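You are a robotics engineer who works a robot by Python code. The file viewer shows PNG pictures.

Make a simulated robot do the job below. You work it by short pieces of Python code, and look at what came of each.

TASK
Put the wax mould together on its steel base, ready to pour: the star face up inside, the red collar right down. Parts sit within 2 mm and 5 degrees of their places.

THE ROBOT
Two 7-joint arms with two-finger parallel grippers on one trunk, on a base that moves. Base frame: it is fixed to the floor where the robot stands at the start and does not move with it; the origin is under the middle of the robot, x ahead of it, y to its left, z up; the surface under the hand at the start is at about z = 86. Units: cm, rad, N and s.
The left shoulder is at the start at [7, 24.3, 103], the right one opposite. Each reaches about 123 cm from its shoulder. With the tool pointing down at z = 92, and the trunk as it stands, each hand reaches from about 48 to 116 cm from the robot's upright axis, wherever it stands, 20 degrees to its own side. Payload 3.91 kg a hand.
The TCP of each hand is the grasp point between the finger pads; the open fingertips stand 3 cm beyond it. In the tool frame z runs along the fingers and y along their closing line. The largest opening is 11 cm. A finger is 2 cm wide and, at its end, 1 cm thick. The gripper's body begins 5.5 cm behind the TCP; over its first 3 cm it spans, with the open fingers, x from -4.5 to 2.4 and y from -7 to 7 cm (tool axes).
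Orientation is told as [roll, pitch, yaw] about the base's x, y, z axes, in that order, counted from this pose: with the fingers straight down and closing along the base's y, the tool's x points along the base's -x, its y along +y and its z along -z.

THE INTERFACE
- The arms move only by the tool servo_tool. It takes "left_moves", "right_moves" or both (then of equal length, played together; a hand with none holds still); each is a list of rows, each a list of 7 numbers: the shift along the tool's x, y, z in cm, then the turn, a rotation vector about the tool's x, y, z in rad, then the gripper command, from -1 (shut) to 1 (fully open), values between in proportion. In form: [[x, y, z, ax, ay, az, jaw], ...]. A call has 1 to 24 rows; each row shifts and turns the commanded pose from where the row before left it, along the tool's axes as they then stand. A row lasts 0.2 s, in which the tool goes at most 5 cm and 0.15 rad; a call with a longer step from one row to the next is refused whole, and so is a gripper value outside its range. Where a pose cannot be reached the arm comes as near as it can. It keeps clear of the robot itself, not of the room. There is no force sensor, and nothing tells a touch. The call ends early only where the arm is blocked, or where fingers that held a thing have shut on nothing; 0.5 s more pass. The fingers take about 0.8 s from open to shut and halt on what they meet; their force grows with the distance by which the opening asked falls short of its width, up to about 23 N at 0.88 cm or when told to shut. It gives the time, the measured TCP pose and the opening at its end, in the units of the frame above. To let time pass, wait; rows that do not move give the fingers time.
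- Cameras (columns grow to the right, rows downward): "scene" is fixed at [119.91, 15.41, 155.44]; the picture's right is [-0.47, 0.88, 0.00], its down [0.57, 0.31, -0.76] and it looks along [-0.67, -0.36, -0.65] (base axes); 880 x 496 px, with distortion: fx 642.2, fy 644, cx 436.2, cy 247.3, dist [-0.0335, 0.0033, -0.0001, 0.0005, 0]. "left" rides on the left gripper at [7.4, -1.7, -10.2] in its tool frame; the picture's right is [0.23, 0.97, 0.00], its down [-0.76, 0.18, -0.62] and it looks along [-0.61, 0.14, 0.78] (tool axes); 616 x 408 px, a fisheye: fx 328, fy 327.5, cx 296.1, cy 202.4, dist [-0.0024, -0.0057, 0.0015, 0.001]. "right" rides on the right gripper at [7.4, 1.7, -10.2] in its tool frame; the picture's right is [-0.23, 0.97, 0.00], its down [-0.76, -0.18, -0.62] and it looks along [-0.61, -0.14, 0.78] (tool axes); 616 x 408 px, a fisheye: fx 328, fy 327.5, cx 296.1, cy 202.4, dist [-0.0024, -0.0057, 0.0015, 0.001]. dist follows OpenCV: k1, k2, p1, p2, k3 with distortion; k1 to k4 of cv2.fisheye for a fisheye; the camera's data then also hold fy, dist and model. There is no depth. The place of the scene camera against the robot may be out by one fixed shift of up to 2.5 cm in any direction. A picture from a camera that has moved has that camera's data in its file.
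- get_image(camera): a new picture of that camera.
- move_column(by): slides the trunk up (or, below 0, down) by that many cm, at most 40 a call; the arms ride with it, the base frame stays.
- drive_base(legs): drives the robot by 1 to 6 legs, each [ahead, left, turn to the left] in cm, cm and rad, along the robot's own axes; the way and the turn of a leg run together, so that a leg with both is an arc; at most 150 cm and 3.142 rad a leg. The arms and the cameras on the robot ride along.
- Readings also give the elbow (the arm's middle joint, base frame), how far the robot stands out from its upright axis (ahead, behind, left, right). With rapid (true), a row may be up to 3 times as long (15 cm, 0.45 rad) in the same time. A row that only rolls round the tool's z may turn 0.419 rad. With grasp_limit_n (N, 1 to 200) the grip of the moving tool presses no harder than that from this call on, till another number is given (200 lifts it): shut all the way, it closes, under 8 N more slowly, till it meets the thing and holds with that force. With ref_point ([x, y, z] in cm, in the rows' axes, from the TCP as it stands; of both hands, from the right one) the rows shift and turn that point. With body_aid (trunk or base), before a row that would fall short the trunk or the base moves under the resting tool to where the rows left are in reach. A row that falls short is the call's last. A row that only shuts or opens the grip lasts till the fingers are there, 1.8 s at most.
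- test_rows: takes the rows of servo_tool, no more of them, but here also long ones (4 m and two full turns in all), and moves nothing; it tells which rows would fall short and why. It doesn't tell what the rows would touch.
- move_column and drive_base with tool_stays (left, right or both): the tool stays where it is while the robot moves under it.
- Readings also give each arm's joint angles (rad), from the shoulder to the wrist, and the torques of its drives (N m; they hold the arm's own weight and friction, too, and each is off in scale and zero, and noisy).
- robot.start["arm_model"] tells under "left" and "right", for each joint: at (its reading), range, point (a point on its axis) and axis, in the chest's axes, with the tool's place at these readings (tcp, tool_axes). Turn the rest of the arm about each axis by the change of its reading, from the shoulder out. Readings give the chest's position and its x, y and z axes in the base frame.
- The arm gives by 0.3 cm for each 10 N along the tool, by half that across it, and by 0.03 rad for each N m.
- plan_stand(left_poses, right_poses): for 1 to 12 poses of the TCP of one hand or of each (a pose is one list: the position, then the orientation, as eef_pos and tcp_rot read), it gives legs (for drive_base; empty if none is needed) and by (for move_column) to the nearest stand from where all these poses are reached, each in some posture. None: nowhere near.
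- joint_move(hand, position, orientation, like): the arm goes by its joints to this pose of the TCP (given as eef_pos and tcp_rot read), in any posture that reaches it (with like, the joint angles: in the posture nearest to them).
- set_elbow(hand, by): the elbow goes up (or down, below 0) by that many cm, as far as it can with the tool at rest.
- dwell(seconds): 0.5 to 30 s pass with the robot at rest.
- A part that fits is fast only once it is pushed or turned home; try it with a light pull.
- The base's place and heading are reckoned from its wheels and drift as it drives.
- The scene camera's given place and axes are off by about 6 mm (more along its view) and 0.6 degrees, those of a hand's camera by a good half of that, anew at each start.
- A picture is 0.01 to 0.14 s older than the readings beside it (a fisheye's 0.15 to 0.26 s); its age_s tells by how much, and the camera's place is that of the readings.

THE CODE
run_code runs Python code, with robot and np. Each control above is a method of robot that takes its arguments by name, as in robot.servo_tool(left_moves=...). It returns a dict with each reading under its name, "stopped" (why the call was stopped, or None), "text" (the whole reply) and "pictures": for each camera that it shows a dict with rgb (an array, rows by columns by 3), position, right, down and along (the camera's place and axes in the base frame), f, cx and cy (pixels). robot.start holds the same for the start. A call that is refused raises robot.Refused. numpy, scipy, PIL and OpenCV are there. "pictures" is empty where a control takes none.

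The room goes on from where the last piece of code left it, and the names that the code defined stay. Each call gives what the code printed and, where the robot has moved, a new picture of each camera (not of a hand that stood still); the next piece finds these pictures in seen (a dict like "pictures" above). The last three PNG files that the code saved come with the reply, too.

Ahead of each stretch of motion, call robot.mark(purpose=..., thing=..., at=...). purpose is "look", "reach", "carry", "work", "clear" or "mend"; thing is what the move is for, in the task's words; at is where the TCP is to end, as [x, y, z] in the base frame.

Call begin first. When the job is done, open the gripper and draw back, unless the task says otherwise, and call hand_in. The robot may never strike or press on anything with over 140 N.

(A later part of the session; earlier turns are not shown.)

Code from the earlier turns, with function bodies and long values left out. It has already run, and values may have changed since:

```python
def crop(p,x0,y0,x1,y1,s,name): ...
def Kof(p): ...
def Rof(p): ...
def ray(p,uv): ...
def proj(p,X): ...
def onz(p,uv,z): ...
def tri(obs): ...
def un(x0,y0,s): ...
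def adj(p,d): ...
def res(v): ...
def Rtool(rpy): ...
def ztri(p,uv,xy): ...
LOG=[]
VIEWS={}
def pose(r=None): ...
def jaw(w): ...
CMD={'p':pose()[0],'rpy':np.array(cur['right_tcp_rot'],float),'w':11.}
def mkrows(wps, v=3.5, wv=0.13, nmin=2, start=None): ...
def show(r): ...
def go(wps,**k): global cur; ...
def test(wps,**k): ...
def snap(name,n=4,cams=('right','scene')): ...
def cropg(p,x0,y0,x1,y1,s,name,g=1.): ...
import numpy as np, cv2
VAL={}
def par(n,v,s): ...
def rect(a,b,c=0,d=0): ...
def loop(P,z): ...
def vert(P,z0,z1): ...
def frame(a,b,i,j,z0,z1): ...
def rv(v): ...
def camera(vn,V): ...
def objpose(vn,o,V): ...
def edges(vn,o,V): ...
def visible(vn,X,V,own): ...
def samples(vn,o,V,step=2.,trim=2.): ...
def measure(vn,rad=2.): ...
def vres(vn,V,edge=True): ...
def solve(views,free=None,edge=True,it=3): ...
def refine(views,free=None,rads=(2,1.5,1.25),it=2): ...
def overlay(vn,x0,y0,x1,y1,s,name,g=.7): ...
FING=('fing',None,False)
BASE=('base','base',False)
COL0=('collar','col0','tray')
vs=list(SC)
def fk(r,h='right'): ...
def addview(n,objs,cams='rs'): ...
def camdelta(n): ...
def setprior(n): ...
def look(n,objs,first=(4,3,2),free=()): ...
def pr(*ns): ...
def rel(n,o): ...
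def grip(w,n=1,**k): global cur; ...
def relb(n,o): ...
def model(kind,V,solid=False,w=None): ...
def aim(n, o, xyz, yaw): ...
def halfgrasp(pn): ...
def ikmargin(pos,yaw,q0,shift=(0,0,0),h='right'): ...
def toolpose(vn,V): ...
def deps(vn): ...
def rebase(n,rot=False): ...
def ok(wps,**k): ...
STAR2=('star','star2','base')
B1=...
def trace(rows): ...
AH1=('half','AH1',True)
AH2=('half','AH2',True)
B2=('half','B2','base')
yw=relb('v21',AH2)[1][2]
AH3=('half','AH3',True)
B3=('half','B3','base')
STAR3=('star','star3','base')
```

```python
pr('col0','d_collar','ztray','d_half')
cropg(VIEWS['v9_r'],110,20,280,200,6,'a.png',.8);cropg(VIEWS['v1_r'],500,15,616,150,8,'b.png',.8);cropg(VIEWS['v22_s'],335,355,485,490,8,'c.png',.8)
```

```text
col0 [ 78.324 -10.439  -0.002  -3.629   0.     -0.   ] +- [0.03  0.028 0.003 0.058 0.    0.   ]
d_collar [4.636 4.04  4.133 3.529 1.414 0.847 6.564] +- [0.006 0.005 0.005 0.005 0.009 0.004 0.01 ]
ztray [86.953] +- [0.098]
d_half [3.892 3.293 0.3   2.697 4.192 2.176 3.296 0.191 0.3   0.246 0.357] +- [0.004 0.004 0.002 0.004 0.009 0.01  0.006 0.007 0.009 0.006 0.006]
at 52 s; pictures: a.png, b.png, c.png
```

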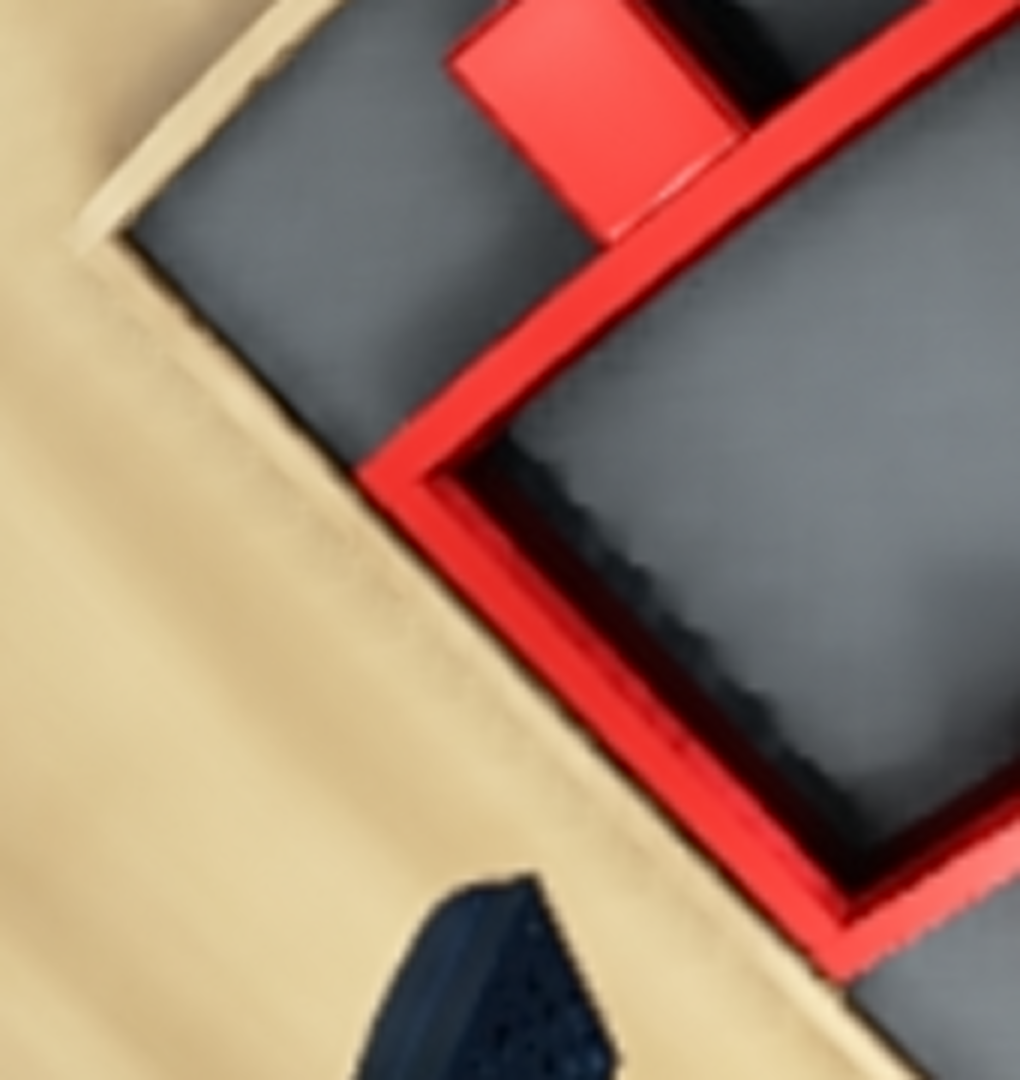

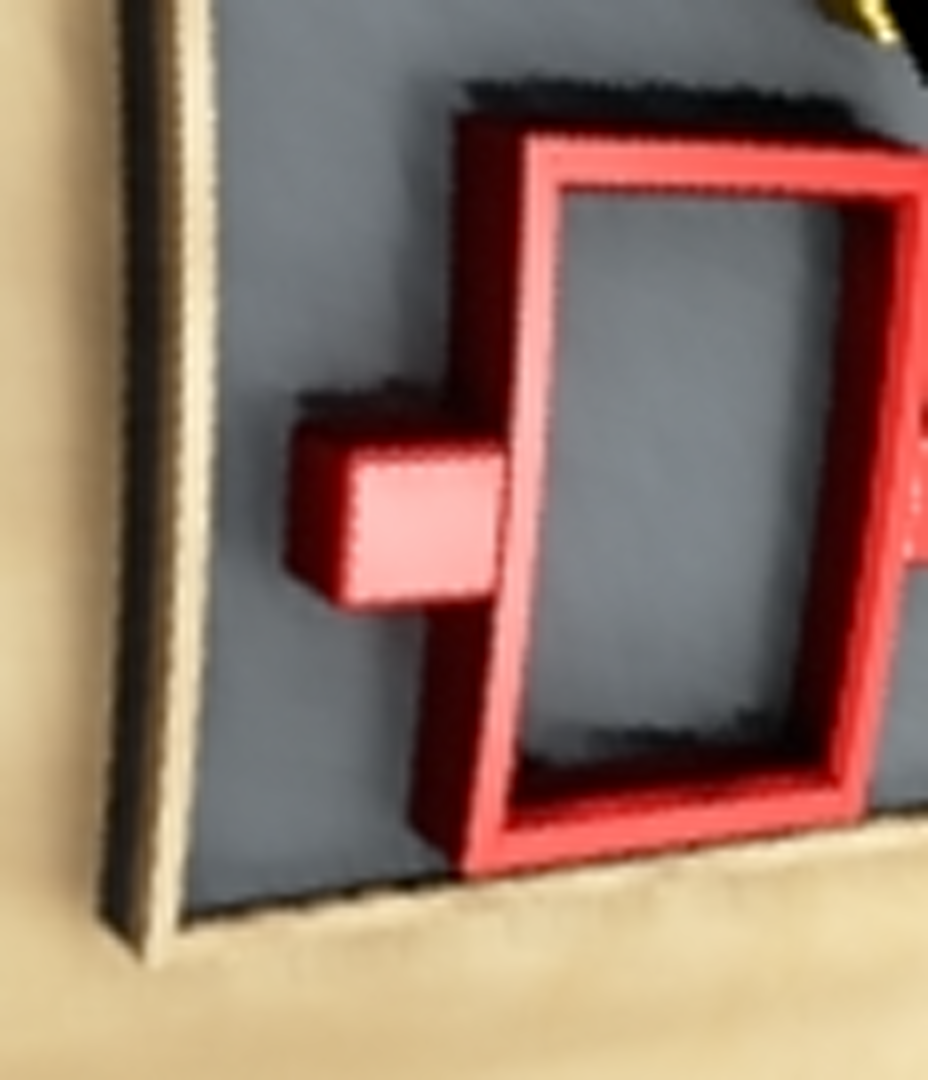

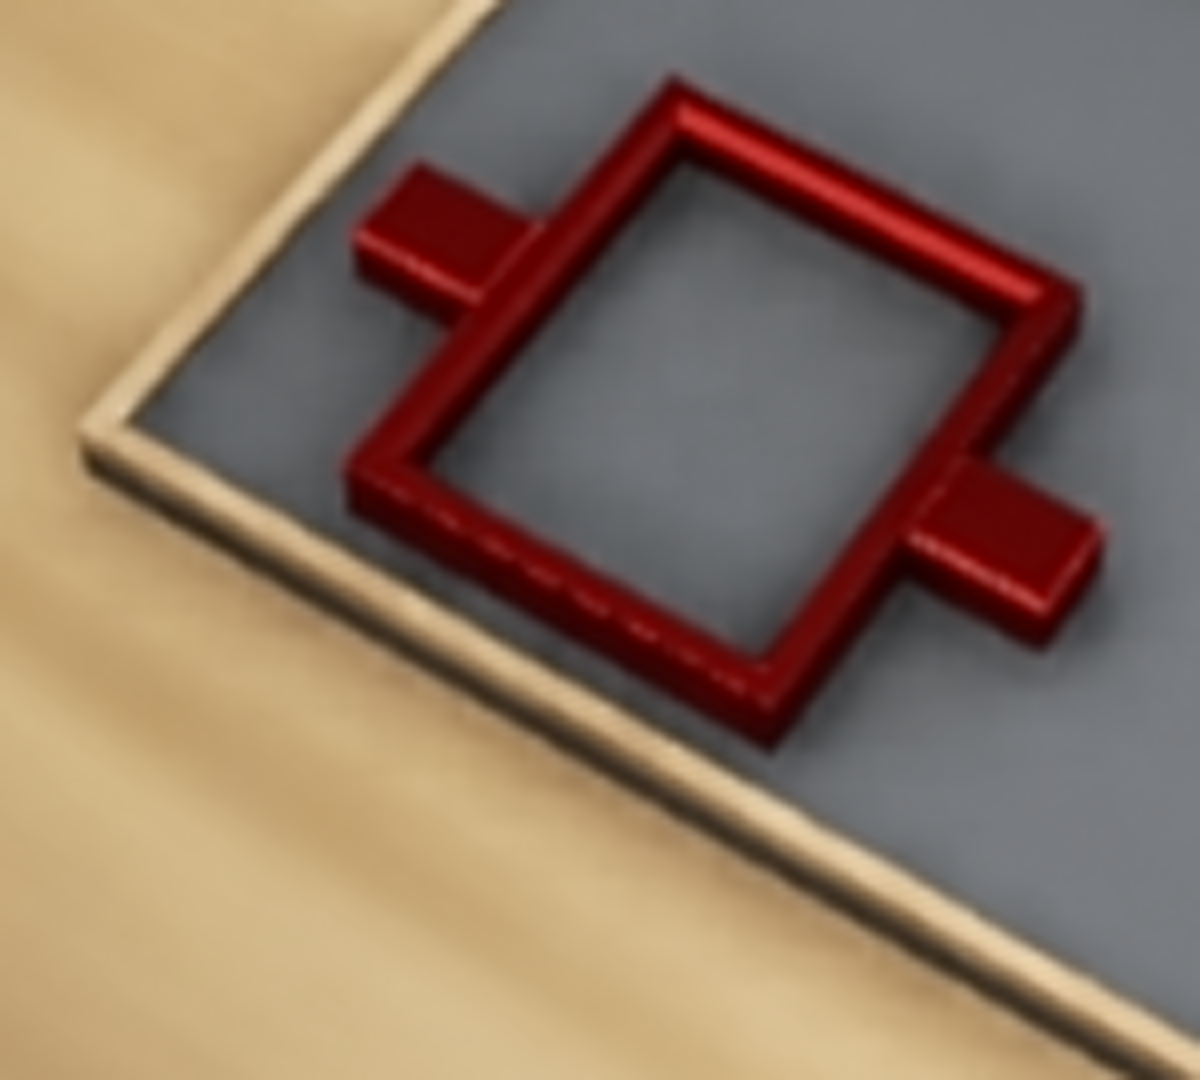

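```python
Fa=un(110,20,6);Fb=un(500,15,8);Fc=un(335,355,8);c9,c1,cs=[camera(v,VAL) for v in('v9_r','v1_r','v22_s')]
print('lip outer',tri([(c9,Fa(66,235)),(c1,Fb(147,968)),(cs,Fc(78,427))]))
print('lip inner top',tri([(c9,Fa(112,234)),(c1,Fb(177,936)),(cs,Fc(127,417))]))
print('tray foot',tri([(c1,Fb(97,915)),(cs,Fc(83,468))]))
print('collar top',tri([(c9,Fa(355,473)),(c1,Fb(465,878)),(cs,Fc(342,468))]))
print('collar foot',tri([(c1,Fb(410,825)),(cs,Fc(349,513))]))
_model3=model
old=VAL['d_collar'].copy();par('d_collar',np.r_[old[:5],.9,6.6,3.93,3.33,.35],[.3]*7+[.1,.1,.1])
def model(kind,V,solid=False,w=None):
    if kind=='collar':
        a,b,i,j,h,ta,tb,i2,j2,ch=V['d_collar']
        if solid: return frame(a,b,i,j,0,h)+frame(a,b,i2,j2,ch,h-ch)+[(rect(ta,(tb-b)/2,0,s*(tb+b)/2),0,h-.05) for s in(-1,1)]
        O=np.array([[-a,-b],[-ta,-b],[-ta,-tb],[ta,-tb],[ta,-b],[a,-b],[a,b],[ta,b],[ta,tb],[-ta,tb],[-ta,b],[-a,b]])
        fr=[0,4,5,6,10,11];tp=loop(O,h);t2=loop(O,h-.05)
        return np.array([tp[k] for k in fr]+[t2[k] for k in range(12) if k not in fr]+loop(rect(i,j),h)+loop(O,0)+loop(rect(i2,j2),h-ch))
    return _model3(kind,V,solid,w)
sd=refine(vs,rads=(2,1.5,1.25,1.25));pr('col0','d_collar','ztray','d_half','d_fing','base')
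overlay('v9_r',160,0,380,200,6,'a.png')
```

```text
lip outer (array([ 83.642, -19.224,  87.356]), array([0.06 , 0.035, 0.034]))
lip inner top (array([ 83.191, -18.738,  87.402]), array([0.029, 0.119, 0.101]))
tray foot (array([ 83.58 , -19.297,  86.162]), array([0.038, 0.038]))
collar top (array([ 82.751, -14.741,  88.314]), array([0.048, 0.04 , 0.024]))
collar foot (array([ 82.697, -14.702,  87.047]), array([0.014, 0.014]))
{'v0_r': (593, 0.4), 'v0_s': (1054, 0.27), 'v0_l': (568, 0.31), 'v1_r': (1116, 0.33), 'v2_r': (1234, 0.29), 'v3_r': (1062, 0.25), 'v4_r': (917, 0.3), 'v5_r': (1094, 0.26), 'v5_s': (958, 0.28), 'v6_r': (1126, 0.25), 'v7_r': (1132, 0.26), 'v7_s': (947, 0.27), 'v9_r': (1089, 0.38), 'v9_s': (983, 0.26), 'v10_r': (1109, 0.35), 'v11_r': (986, 0.27), 'v12_r': (979, 0.26), 'v13_r': (1168, 0.26), 'v13_s': (871, 0.31), 'v14_r': (1096, 0.29), 'v15_r': (1190, 0.3), 'v15_s': (804, 0.28), 'v16_r': (610, 0.29), 'v16_s': (900, 0.28), 'v17_r': (475, 0.3), 'v18_r': (1301, 0.22), 'v18_s': (743, 0.32), 'v19_r': (1313, 0.22), 'v20_r': (1280, 0.22), 'v21_r': (1171, 0.23), 'v21_s': (715, 0.34), 'v22_r': (1239, 0.22), 'v22_s': (694, 0.3)}
col0 [ 78.321 -10.446  -0.001  -3.65    0.     -0.   ] +- [0.03  0.027 0.003 0.058 0.    0.   ]
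d_collar [4.642 4.048 4.142 3.539 1.383 0.874 6.579 3.96  3.357 0.219] +- [0.006 0.005 0.005 0.005 0.01  0.005 0.01  0.006 0.006 0.009]
ztray [86.976] +- [0.098]
d_half [3.892 3.294 0.301 2.698 4.181 2.164 3.296 0.191 0.3   0.246 0.357] +- [0.004 0.004 0.002 0.004 0.009 0.01  0.006 0.007 0.009 0.006 0.006]
d_fing [0.956 2.738 0.035] +- [0.006 0.096 0.006]
base [ 72.825 -39.597  87.391  -2.086  -0.     -0.   ] +- [0.027 0.026 0.098 0.055 0.    0.   ]
at 52 s; pictures: a.png
```

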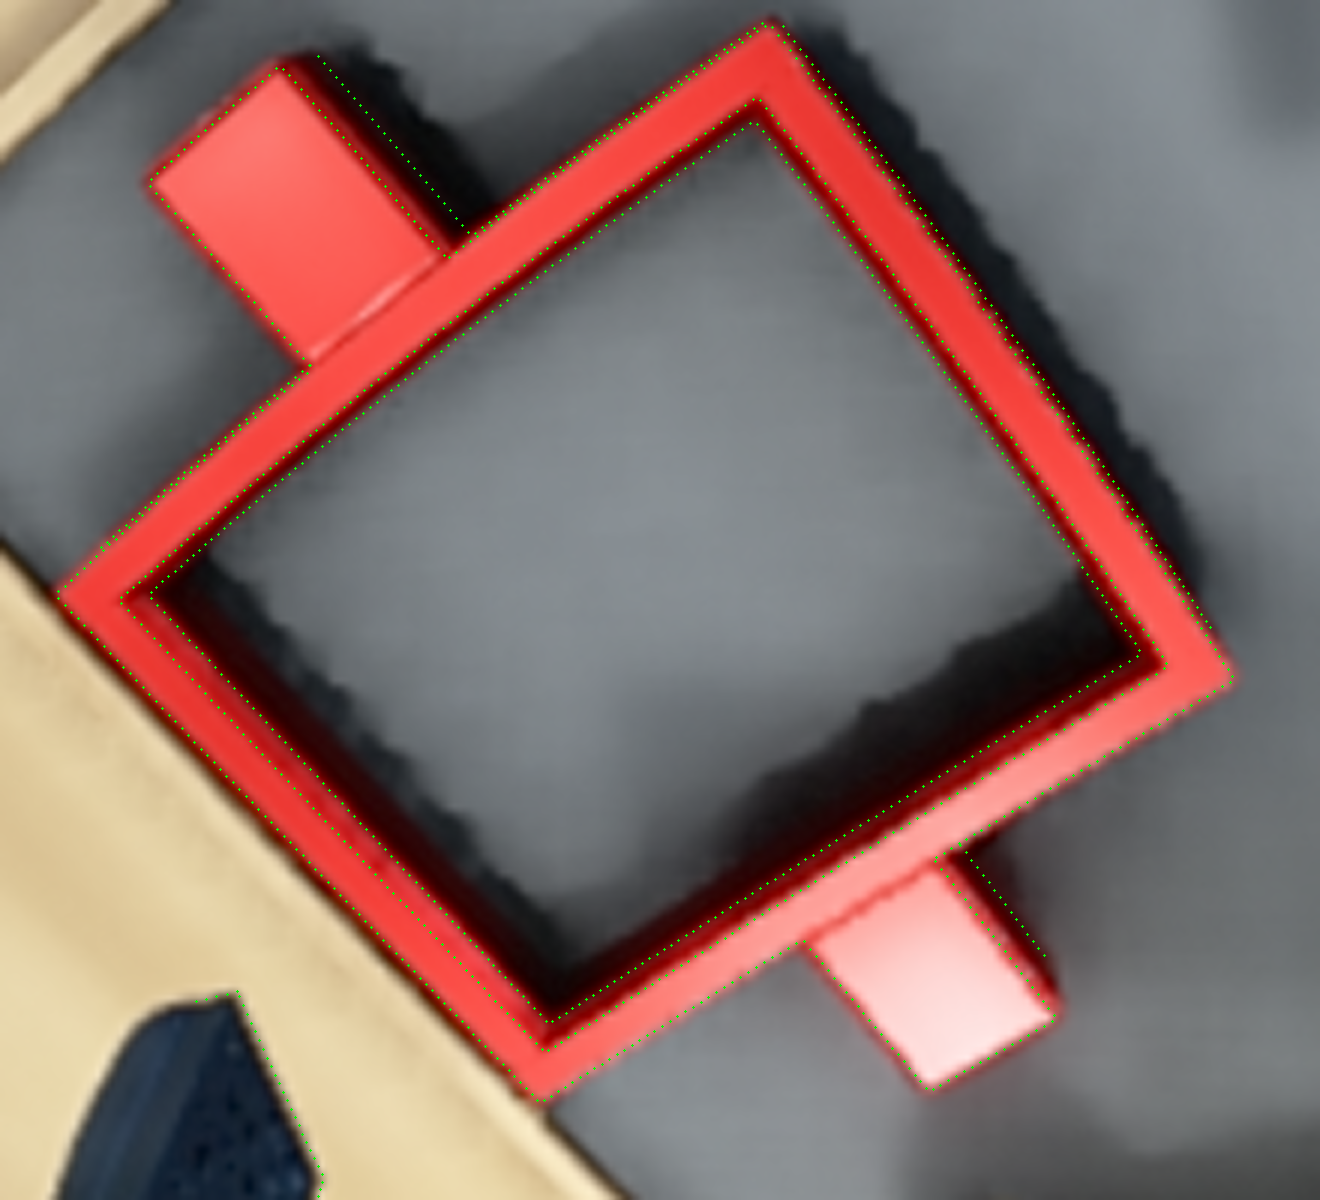

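```python
p=CMD['p'].copy();y0=np.degrees(CMD['rpy'][2]);c_=VAL['col0'];g=(float(c_[0]),float(c_[1]),float(87.57+VAL['d_fing'][1]),float(c_[3]-90+.35));print(g)
wp=[(p[0],p[1],p[2]+2.6,y0,9.3),(p[0]+.6,p[1]+4,97.3,y0,10.5),(g[0]-.5,g[1]-3,95,g[3],10.5),(g[0],g[1],g[2]+1.6,g[3],10.5)]
if ok(wp,v=3.2):
    robot.mark(purpose='clear',thing='second mould half',at=[float(x) for x in p+[0,0,3]])
    cur=robot.servo_tool(right_moves=[[0,0,-.08,0,0,0,jaw(9.3)],[0,0,-.08,0,0,0,jaw(9.3)],[0,0,0,0,0,0,jaw(9.3)]]);LOG.append(cur);show(cur);CMD['w']=9.3
    assert cur['right_width']>8.7
    robot.mark(purpose='reach',thing='red collar',at=list(g[:3]))
    go(wp,v=3.2)
    par('B4',VAL['B3'],[.3,.3,.03,3,.003,.003]);B4=('half','B4','base')
    par('A4',[.03,.06,.06,180,0,0],[.3,.3,.03,3,.003,.003]);A4=('half','A4','base')
    for v in ('v21_s','v13_s','v14_r','v19_r'): vs.remove(v)
    sd=look('v23',[BASE,STAR3,A4,B4,COL0],first=(6,4,3,2),free=['A4','B4']);pr('A4','B4','col0','d_collar','ztray');rebase('v23');print(rel('v23',COL0))
    overlay('v23_r',110,0,480,280,3,'a.png');overlay('v23_s',200,240,350,360,7,'b.png',.9)
```

```text
(78.32069017146597, -10.44613665229433, 90.3079897504883, -93.29955423870854)
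15 every row is in reach
t 52.8 pos [72.9, -41.54, 92.76] rot [  0.344   0.057 -91.731] w 9.27 stop None 
  q [-0.326, 1.73, 0.407, 1.988, 1.731, -1.567, 2.323] tau [24.16, 28.72, 16.67, -3.99, -0.01, 0.32, 0.08] chest [0.82, -0.08, 103.02]
15 rows; aim [ 78.321 -10.446  91.908]
t 56.4 pos [78.44, -10.3, 92.08] rot [  0.057   0.172 -93.278] w 10.56 stop None 
  q [-0.775, 2.375, 0.674, 1.913, 2.019, -1.152, 2.676] tau [45.99, 12.66, 13.77, -7.39, 0.23, 0.31, 0.12] chest [1.02, 0.28, 103.08]
{'v23_r': (914, 0.43), 'v23_s': (505, 0.5)}
{'v0_r': (593, 0.41), 'v0_s': (1053, 0.27), 'v0_l': (569, 0.31), 'v1_r': (1114, 0.33), 'v2_r': (1233, 0.29), 'v3_r': (1061, 0.26), 'v4_r': (915, 0.3), 'v5_r': (1089, 0.26), 'v5_s': (958, 0.28), 'v6_r': (1122, 0.24), 'v7_r': (1132, 0.26), 'v7_s': (948, 0.27), 'v9_r': (1093, 0.37), 'v9_s': (983, 0.27), 'v10_r': (1112, 0.34), 'v11_r': (986, 0.26), 'v12_r': (995, 0.25), 'v13_r': (1168, 0.26), 'v15_r': (1190, 0.3), 'v15_s': (800, 0.29), 'v16_r': (606, 0.3), 'v16_s': (898, 0.28), 'v17_r': (473, 0.3), 'v18_r': (1303, 0.22), 'v18_s': (743, 0.32), 'v20_r': (1275, 0.22), 'v21_r': (1175, 0.24), 'v22_r': (1239, 0.22), 'v22_s': (693, 0.3), 'v23_r': (870, 0.28), 'v23_s': (554, 0.32)}
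A4 [  0.026   0.023   0.061 180.081  -0.      0.   ] +- [0.043 0.046 0.03  0.928 0.003 0.003]
B4 [ 0.024  0.049  0.071 -0.049  0.003  0.004] +- [0.043 0.044 0.03  0.664 0.003 0.003]
col0 [ 78.325 -10.451  -0.001  -3.66    0.      0.   ] +- [0.029 0.028 0.003 0.058 0.    0.   ]
d_collar [4.642 4.049 4.147 3.542 1.385 0.868 6.585 3.961 3.358 0.219] +- [0.005 0.005 0.005 0.005 0.01  0.005 0.009 0.006 0.006 0.008]
ztray [86.975] +- [0.098]
at [ 78.432 -10.329  91.873] [  0.079   0.173 -93.364] err vs aim [ 0.112  0.117 -0.035] [ 0.079  0.173 -0.064] corr [-0.034  0.024 -0.174]
(array([ 0.143, -0.106, -4.898]), array([-0.173,  0.079, 89.704]))
at 56 s; pictures: scene, right, a.png, b.png
```

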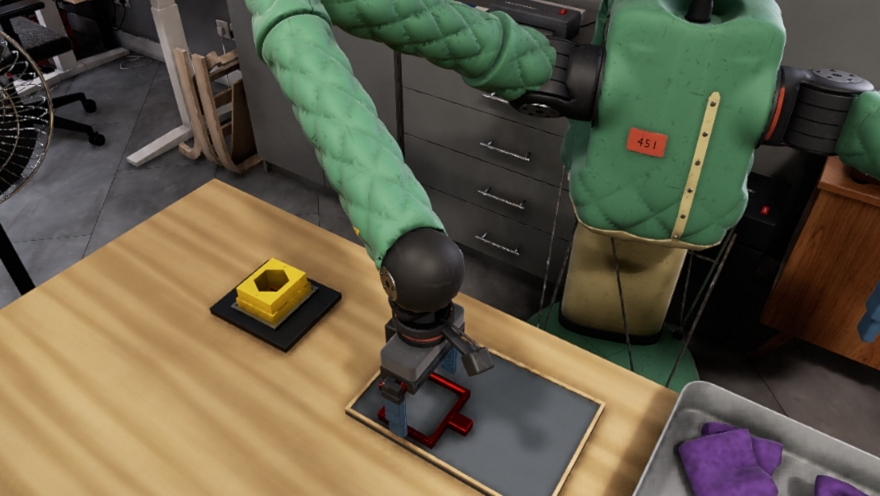

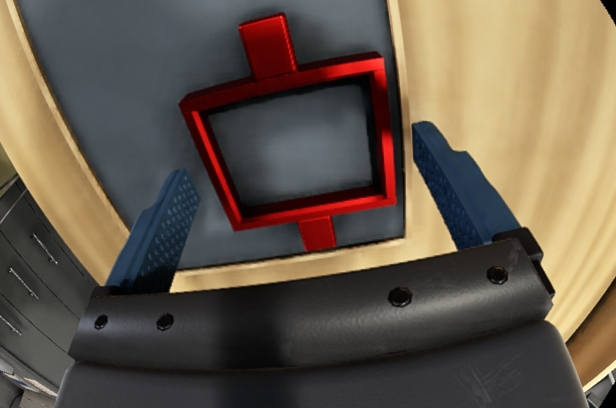

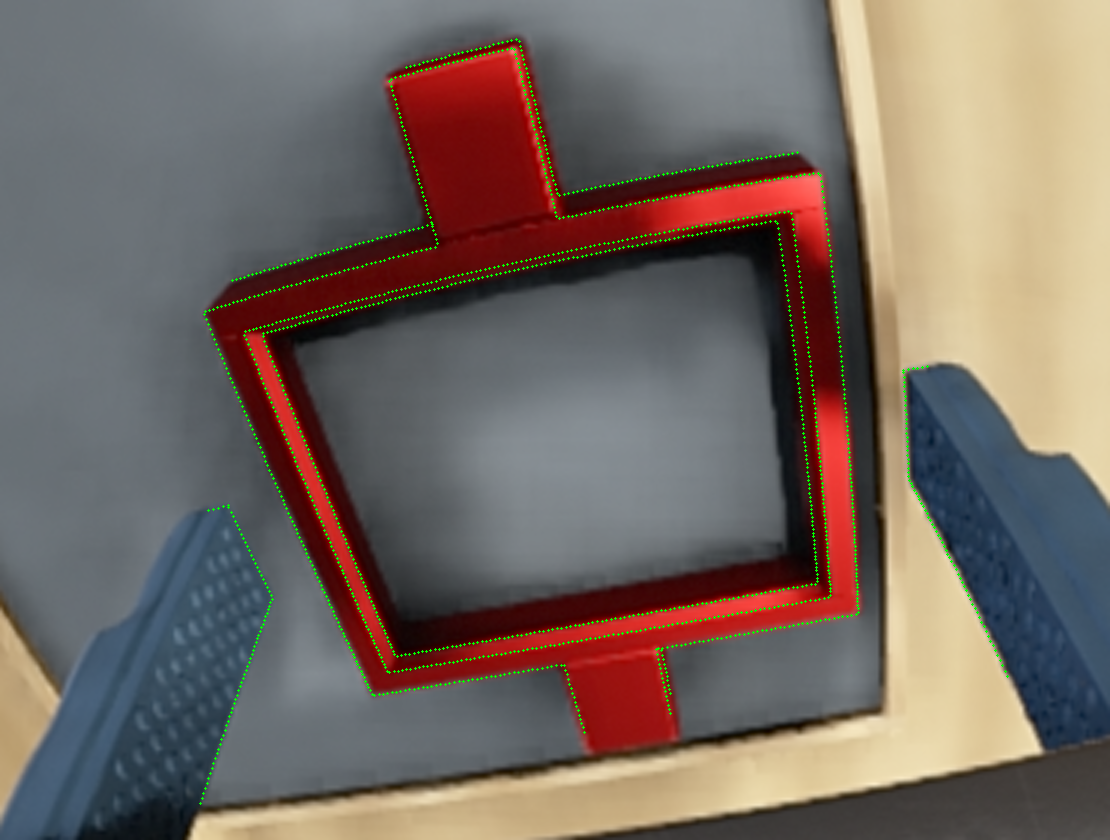

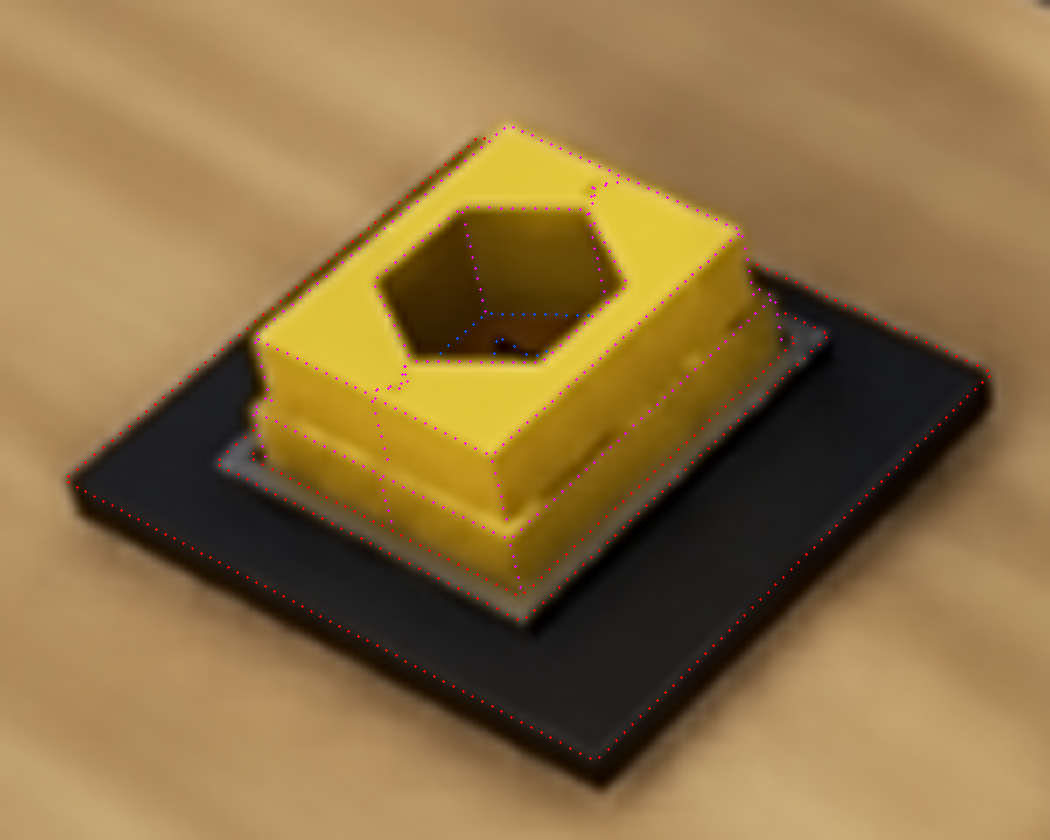

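```python
c_=VAL['col0'];g=np.array([c_[0],c_[1],87.56+VAL['d_fing'][1],c_[3]]);g[:2]+=.4*(CMD['p'][:2]-g[:2])
go([(*g,10.5)],v=.55);grip(0,grasp_limit_n=20)
par('CH0',[0,0,-3.33,90,0,0],[.5,.5,.5,3,.02,.02]);CH0=('collar','CH0',True)
sd=look('v24',[BASE,STAR3,A4,B4,CH0],first=(6,4,3,2),free=['CH0']);pr('CH0');rebase('v24')
overlay('v24_r',110,0,480,280,3,'a.png')
p=CMD['p'].copy();y0=np.degrees(CMD['rpy'][2]);a=aim('v24',CH0,[.04,.03,5.3],0);print(a)
wp=[(p[0],p[1]-.2,p[2]+2.8,y0,0),(p[0]-1,p[1]-6,96.8,y0,0),(a[0]+.6,a[1]+4,98,a[3],0),(*a,0)]
print(ok(wp,v=3),trace(mkrows(wp,v=3)[0]))
```

```text
16 rows; aim [ 78.368 -10.402  90.291]
t 60.0 pos [78.35, -10.46, 91.1] rot [ 1.49  -0.688 -4.24 ] w 10.57 stop None 
  q [-0.906, 2.278, 0.85, 1.918, 1.904, -1.241, 1.175] tau [32.07, 13.69, 8.39, -2.99, 0.2, -0.35, -0.27] chest [0.76, 0.21, 103.07]
t 65.1 pos [78.32, -10.5, 91.12] rot [ 1.604 -0.229 -3.667] w 8.93 stop None 
  q [-0.908, 2.276, 0.852, 1.915, 1.915, -1.244, 1.157] tau [32.44, 14.05, 8.3, -3.17, -0.45, 0.63, 0.05] chest [0.75, 0.19, 103.06]
{'v24_r': (351, 0.79), 'v24_s': (421, 0.59)}
{'v0_r': (593, 0.41), 'v0_s': (1053, 0.27), 'v0_l': (569, 0.31), 'v1_r': (1113, 0.33), 'v2_r': (1232, 0.29), 'v3_r': (1061, 0.26), 'v4_r': (915, 0.3), 'v5_r': (1089, 0.26), 'v5_s': (958, 0.29), 'v6_r': (1123, 0.25), 'v7_r': (1132, 0.26), 'v7_s': (948, 0.27), 'v9_r': (1094, 0.36), 'v9_s': (983, 0.27), 'v10_r': (1109, 0.33), 'v11_r': (987, 0.25), 'v12_r': (994, 0.24), 'v13_r': (1168, 0.26), 'v15_r': (1189, 0.3), 'v15_s': (807, 0.29), 'v16_r': (607, 0.31), 'v16_s': (899, 0.29), 'v17_r': (473, 0.3), 'v18_r': (1303, 0.22), 'v18_s': (743, 0.33), 'v20_r': (1274, 0.22), 'v21_r': (1176, 0.24), 'v22_r': (1239, 0.22), 'v22_s': (693, 0.31), 'v23_r': (881, 0.3), 'v23_s': (558, 0.34), 'v24_r':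 (282, 0.5), 'v24_s': (428, 0.38)}
CH0 [-0.03   0.023 -3.26  89.495  0.037 -0.002] +- [0.025 0.014 0.098 0.228 0.006 0.006]
at [ 78.391 -10.595  91.075] [ 1.565 -0.182 -3.797] err vs aim [ 0.023 -0.193  0.784] [ 1.565 -0.182 -0.137] corr [ 0.045 -0.043 -0.01 ]
(np.float64(72.75408981505558), np.float64(-39.58529183413898), np.float64(95.95215215228473), np.float64(-91.46879478310544))
27 every row is in reach
True [[ 78.391 -10.597  91.32 ]
 [ 78.391 -10.618  92.047]
 [ 78.391 -10.697  93.147]
 [ 78.376 -10.942  94.241]
 [ 78.152 -12.338  95.381]
 [ 77.708 -14.87   96.411]
 [ 77.33  -16.911  96.835]
 [ 77.033 -18.422  97.003]
 [ 76.749 -19.805  97.155]
 [ 76.477 -21.08   97.292]
 [ 76.214 -22.266  97.415]
 [ 75.959 -23.383  97.525]
 [ 75.71  -24.451  97.621]
 [ 75.465 -25.488  97.705]
 [ 75.223 -26.516  97.777]
 [ 74.982 -27.553  97.838]
 [ 74.739 -28.618  97.888]
 [ 74.493 -29.732  97.928]
 [ 74.243 -30.915  97.958]
 [ 73.986 -32.185  97.98 ]
 [ 73.721 -33.562  97.994]
 [ 73.446 -35.066  98.   ]
 [ 73.206 -36.489  97.779]
 [ 73.01  -37.806  97.054]
 [ 72.868 -38.797  96.422]
 [ 72.782 -39.39   96.062]
 [ 72.754 -39.585  95.952]]
at 67 s; pictures: scene, right, a.png
```

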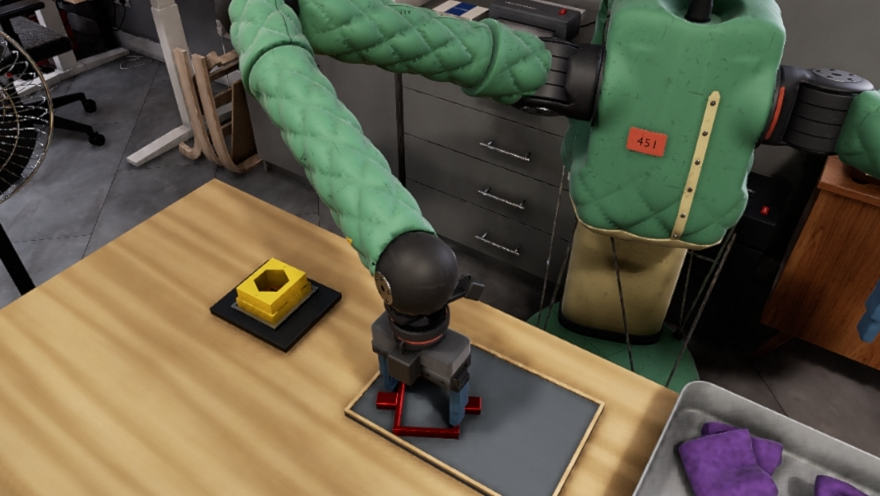

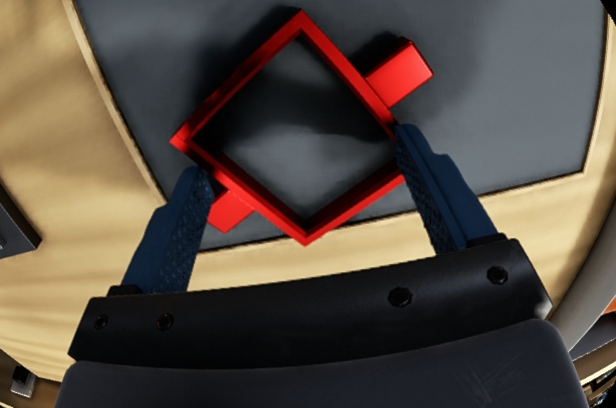

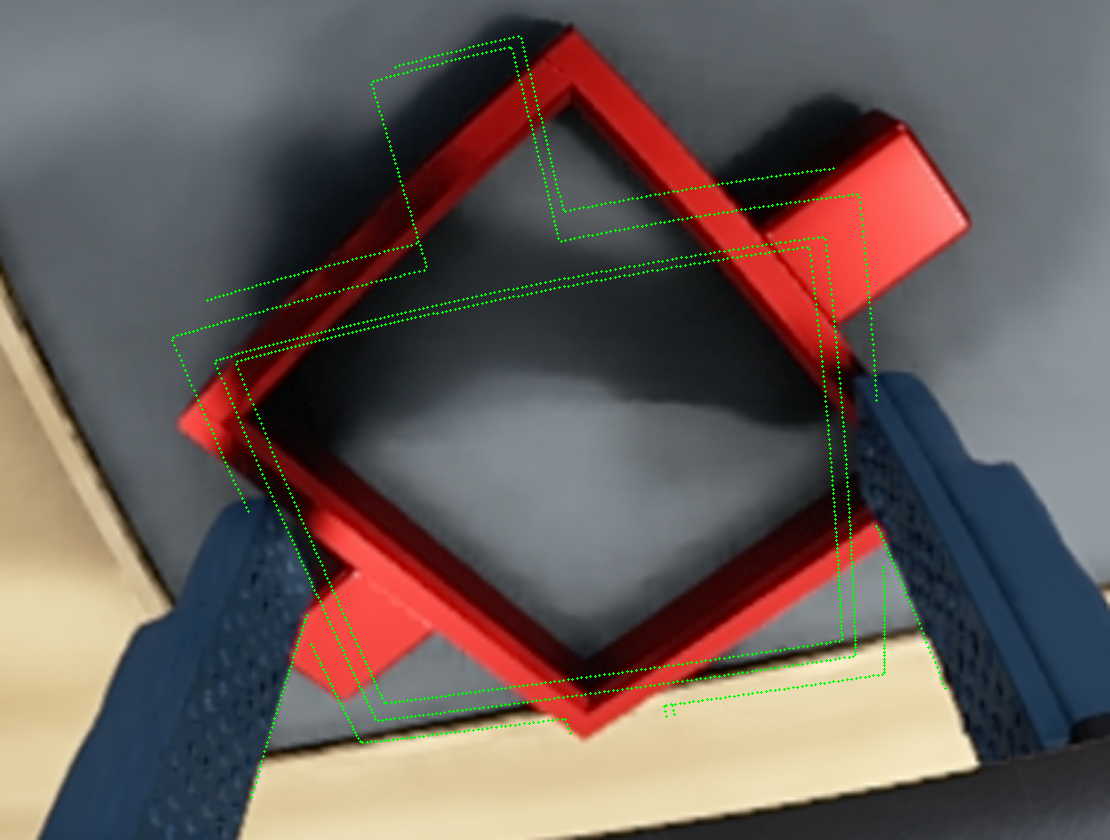

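```python
for v in ('v24_r','v24_s'): vs.remove(v)
sd=refine(vs,rads=(1.25,))
G=un(110,0,3);cam=camera('v24_r',VAL)
cs_=onz(cam,[G(572,25),G(176,424),G(583,740)],88.36);print(cs_)
cc=(cs_[0]+cs_[2])/2;d=cs_[2]-cs_[1];ang=np.degrees(np.arctan2(d[1],d[0]));print(cc,ang,np.linalg.norm(d))
par('col1',[cc[0],cc[1],0,ang,0,0],[.5,.5,.3,5,.05,.05]);COL1=('collar','col1','tray')
addview('v24',[BASE,STAR3,A4,B4,COL1])
sd=refine(['v24_r','v24_s'],free=['n_v24','col1'],rads=(5,4,3,2,1.5,1.25));pr('col1','n_v24');rebase('v24');print(rel('v24',COL1))
t,M=objpose('v24_r',COL1,VAL);print((edges('v24_r',FING,VAL)[:2].reshape(-1,3)-t)@M)
overlay('v24_r',110,0,480,280,3,'a.png');overlay('v24_s',335,340,505,480,7,'b.png',.8)
print(cur['text'])
df=np.abs(VIEWS['v24_s']['avg']-VIEWS['v22_s']['avg']);crop(np.clip(df*3,0,255).astype(np.uint8),320,300,640,496,3,'c.png')
```

```text
{'v0_r': (592, 0.4), 'v0_s': (1055, 0.27), 'v0_l': (569, 0.31), 'v1_r': (1113, 0.33), 'v2_r': (1233, 0.29), 'v3_r': (1062, 0.25), 'v4_r': (915, 0.3), 'v5_r': (1094, 0.26), 'v5_s': (958, 0.29), 'v6_r': (1128, 0.25), 'v7_r': (1132, 0.26), 'v7_s': (948, 0.28), 'v9_r': (1093, 0.36), 'v9_s': (983, 0.27), 'v10_r': (1111, 0.33), 'v11_r': (987, 0.25), 'v12_r': (1012, 0.25), 'v13_r': (1169, 0.26), 'v15_r': (1189, 0.3), 'v15_s': (803, 0.3), 'v16_r': (605, 0.3), 'v16_s': (899, 0.29), 'v17_r': (474, 0.3), 'v18_r': (1303, 0.22), 'v18_s': (743, 0.33), 'v20_r': (1272, 0.21), 'v21_r': (1174, 0.23), 'v22_r': (1239, 0.22), 'v22_s': (693, 0.31), 'v23_r': (883, 0.3), 'v23_s': (556, 0.34)}
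[[ 71.897  -8.456  88.36 ]
 [ 75.426 -15.77   88.36 ]
 [ 83.77  -11.779  88.36 ]]
[ 77.833 -10.117  88.36 ] 25.56600521780753 9.249637632897434
{'v24_r': (965, 0.31), 'v24_s': (556, 0.34)}
col1 [ 77.879 -10.167  -0.013  25.332  -0.004  -0.001] +- [0.023 0.026 0.035 0.084 0.002 0.003]
n_v24 [ 0.017 -0.087 -0.004  0.001 -0.    -0.   ] +- [0.024 0.025 0.034 0.001 0.001 0.001]
at [ 78.364 -10.64   91.082] [ 1.623 -0.19  -3.744] err vs aim [-0.027 -0.044  0.007] [ 1.623 -0.19  -0.084] corr [ 0.017 -0.087 -0.004]
(array([-0.529,  0.324, -4.13 ]), array([-1.529,  0.997, 29.061]))
[[-1.069 -4.973  1.25 ]
 [-2.741 -4.043  1.246]
 [ 3.302  2.889  1.536]
 [ 1.629  3.819  1.531]]
time_s: 65.1
left_eef_pos: [64.15, 36.78, 113.91]
left_tcp_rot: [0.002, 0.002, 0.248]
left_width: 11.0
left_joint angles: [1.735, 0.757, -1.192, 1.806, -1.326, 2.012, -2.014]
left_joint torques: [42.26, -3.59, 15.99, -3.69, -0.94, -0.29, -1.58]
left_elbow: [32.14, 69.14, 111.3]
right_eef_pos: [78.32, -10.5, 91.12]
right_tcp_rot: [0.028, -0.004, -0.064]
right_width: 8.93
right_joint angles: [-0.908, 2.276, 0.852, 1.915, 1.915, -1.244, 1.157]
right_joint torques: [32.44, 14.05, 8.3, -3.17, -0.45, 0.63, 0.05]
right_elbow: [52.29, -52.23, 123.89]
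right joints allow a turn about the tool's z of: [1.92, -4.189]
trunk travel left (down, up): [-47.6, 46.4]
robot x, y, heading: [-0.19, -0.21, 0.251]
stands out: [79.6, 27.0, 68.2, 73.6]
chest position: [0.75, 0.19, 103.06]
chest axes: [[0.9695, 0.2449, -0.0077], [-0.2449, 0.9696, 0.0005], [0.0075, 0.0014, 1.0]]
at 67 s; pictures: a.png, b.png, c.png
```

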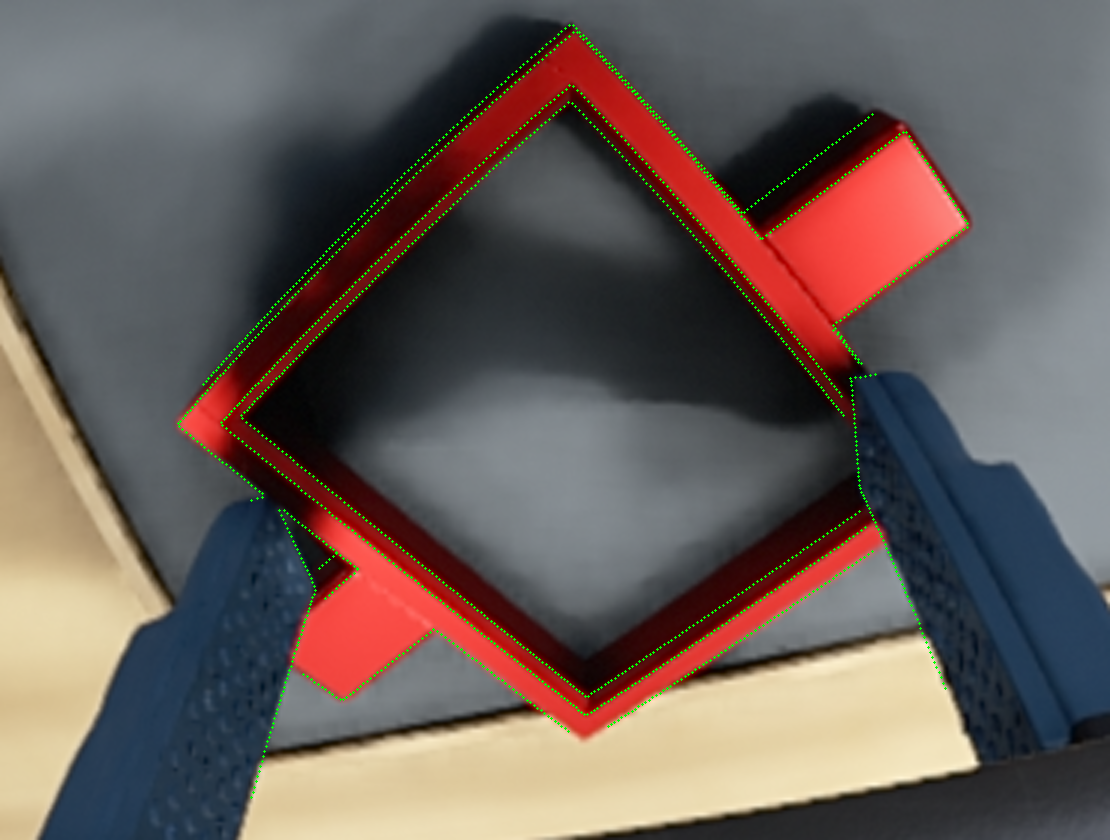

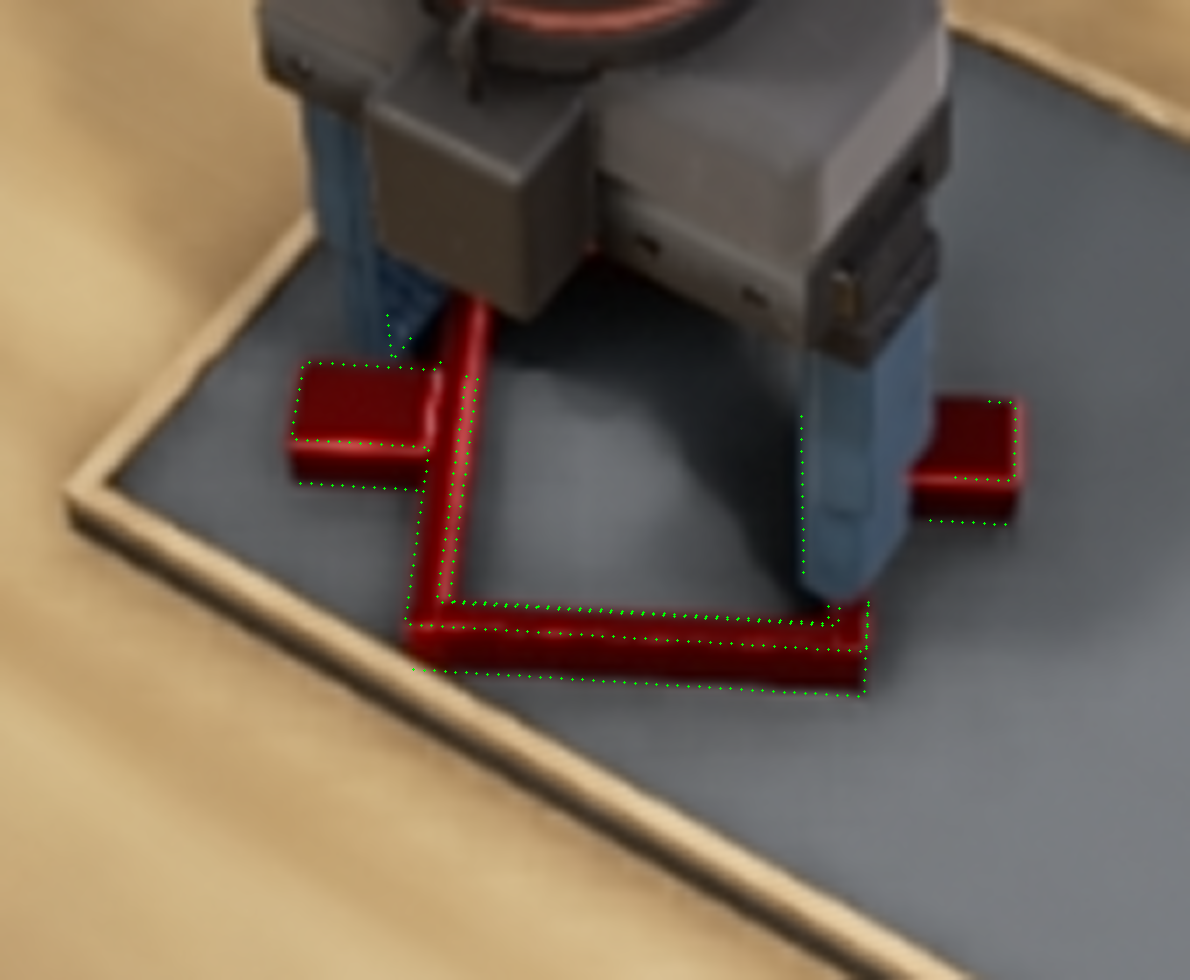

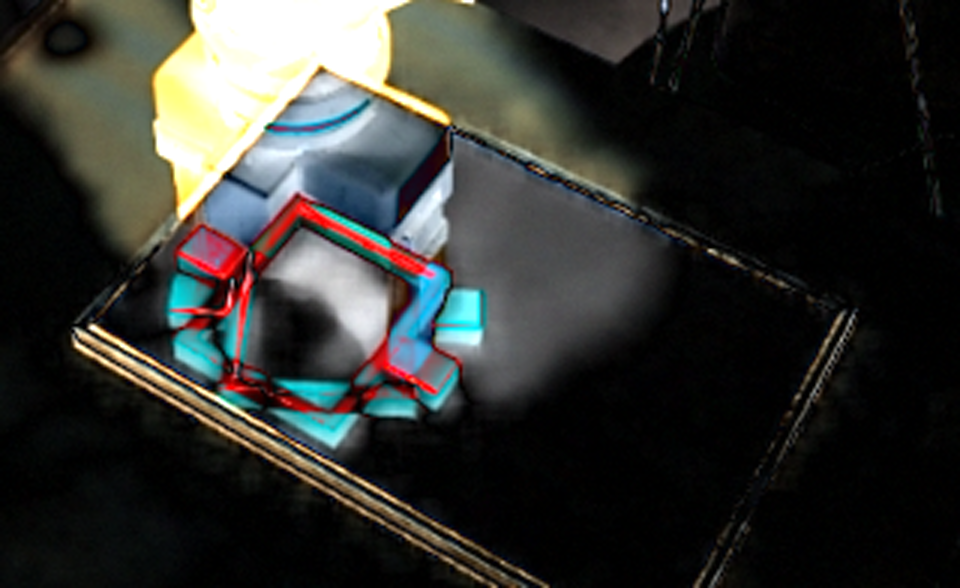

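```python
c_=VAL['col1'];g=(float(c_[0]),float(c_[1]),float(87.56+VAL['d_fing'][1]),float(c_[3]-90));print(g)
robot.mark(purpose='mend',thing='red collar',at=list(g[:3]))
cur=robot.servo_tool(right_moves=[[0,0,-.05,0,0,0,jaw(9.2)],[0,0,-.15,0,0,0,jaw(9.2)],[0,0,-.4,0,0,0,jaw(9.2)],[0,0,-.7,0,0,0,jaw(9.2)],[0,0,-.8,0,0,0,jaw(9.6)]]+mkrows([(g[0],g[1],g[2]+2.1,g[3],10.5)],start={'p':np.array([78.368,-10.402,92.39]),'rpy':np.radians([0,0,-3.66]),'w':9.6})[0]);LOG.append(cur);show(cur)
CMD.update(p=np.array([g[0],g[1],g[2]+2.1]),rpy=np.radians([0,0,g[3]]),w=10.5)
par('col2',np.r_[c_[:2],0,c_[3],0,0],[.5,.5,.03,5,.002,.002]);COL2=('collar','col2','tray')
sd=look('v25',[BASE,STAR3,A4,B4,COL2],first=(6,4,3,2),free=['col2']);pr('col2','d_collar','ztray');rebase('v25');print(rel('v25',COL2))
overlay('v25_r',110,0,480,280,3,'a.png')
```

```text
(77.87856210133917, -10.166640185018167, 90.28956958788474, -64.66778311176165)
t 71.2 pos [77.89, -10.45, 92.44] rot [  0.      0.115 -64.63 ] w 10.55 stop None 
  q [-0.801, 2.34, 0.733, 1.923, 1.988, -1.203, 2.199] tau [47.65, 13.5, 14.1, -6.27, 0.3, 0.18, 0.24] chest [0.99, 0.19, 103.05]
{'v25_r': (1049, 0.38), 'v25_s': (577, 0.51)}
{'v0_r': (592, 0.41), 'v0_s': (1053, 0.28), 'v0_l': (569, 0.31), 'v1_r': (1113, 0.33), 'v2_r': (1233, 0.3), 'v3_r': (1095, 0.25), 'v4_r': (915, 0.3), 'v5_r': (1089, 0.26), 'v5_s': (958, 0.29), 'v6_r': (1124, 0.25), 'v7_r': (1131, 0.26), 'v7_s': (948, 0.28), 'v9_r': (1105, 0.36), 'v9_s': (983, 0.27), 'v10_r': (1115, 0.32), 'v11_r': (987, 0.25), 'v12_r': (1007, 0.24), 'v13_r': (1168, 0.26), 'v15_r': (1188, 0.3), 'v15_s': (802, 0.3), 'v16_r': (607, 0.31), 'v16_s': (899, 0.29), 'v17_r': (471, 0.29), 'v18_r': (1303, 0.22), 'v18_s': (743, 0.33), 'v20_r': (1273, 0.22), 'v21_r': (1176, 0.24), 'v22_r': (1239, 0.22),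 'v22_s': (693, 0.31), 'v23_r': (886, 0.3), 'v23_s': (555, 0.33), 'v25_r': (1028, 0.29), 'v25_s': (603, 0.36)}
col2 [ 77.905 -10.02    0.006  25.424   0.      0.001] +- [0.038 0.035 0.027 0.113 0.002 0.002]
d_collar [4.641 4.048 4.149 3.543 1.386 0.859 6.586 3.958 3.356 0.211] +- [0.005 0.005 0.005 0.005 0.01  0.004 0.009 0.005 0.005 0.006]
ztray [86.974] +- [0.098]
at [ 77.869 -10.456  92.406] [ -0.004   0.09  -64.657] err vs aim [-0.01  -0.289  0.016] [-0.004  0.09   0.011] corr [-0.046  0.047 -0.002]
(array([-0.369,  0.22 , -5.427]), array([-0.056,  0.067, 90.081]))
at 71 s; pictures: scene, right, a.png
```

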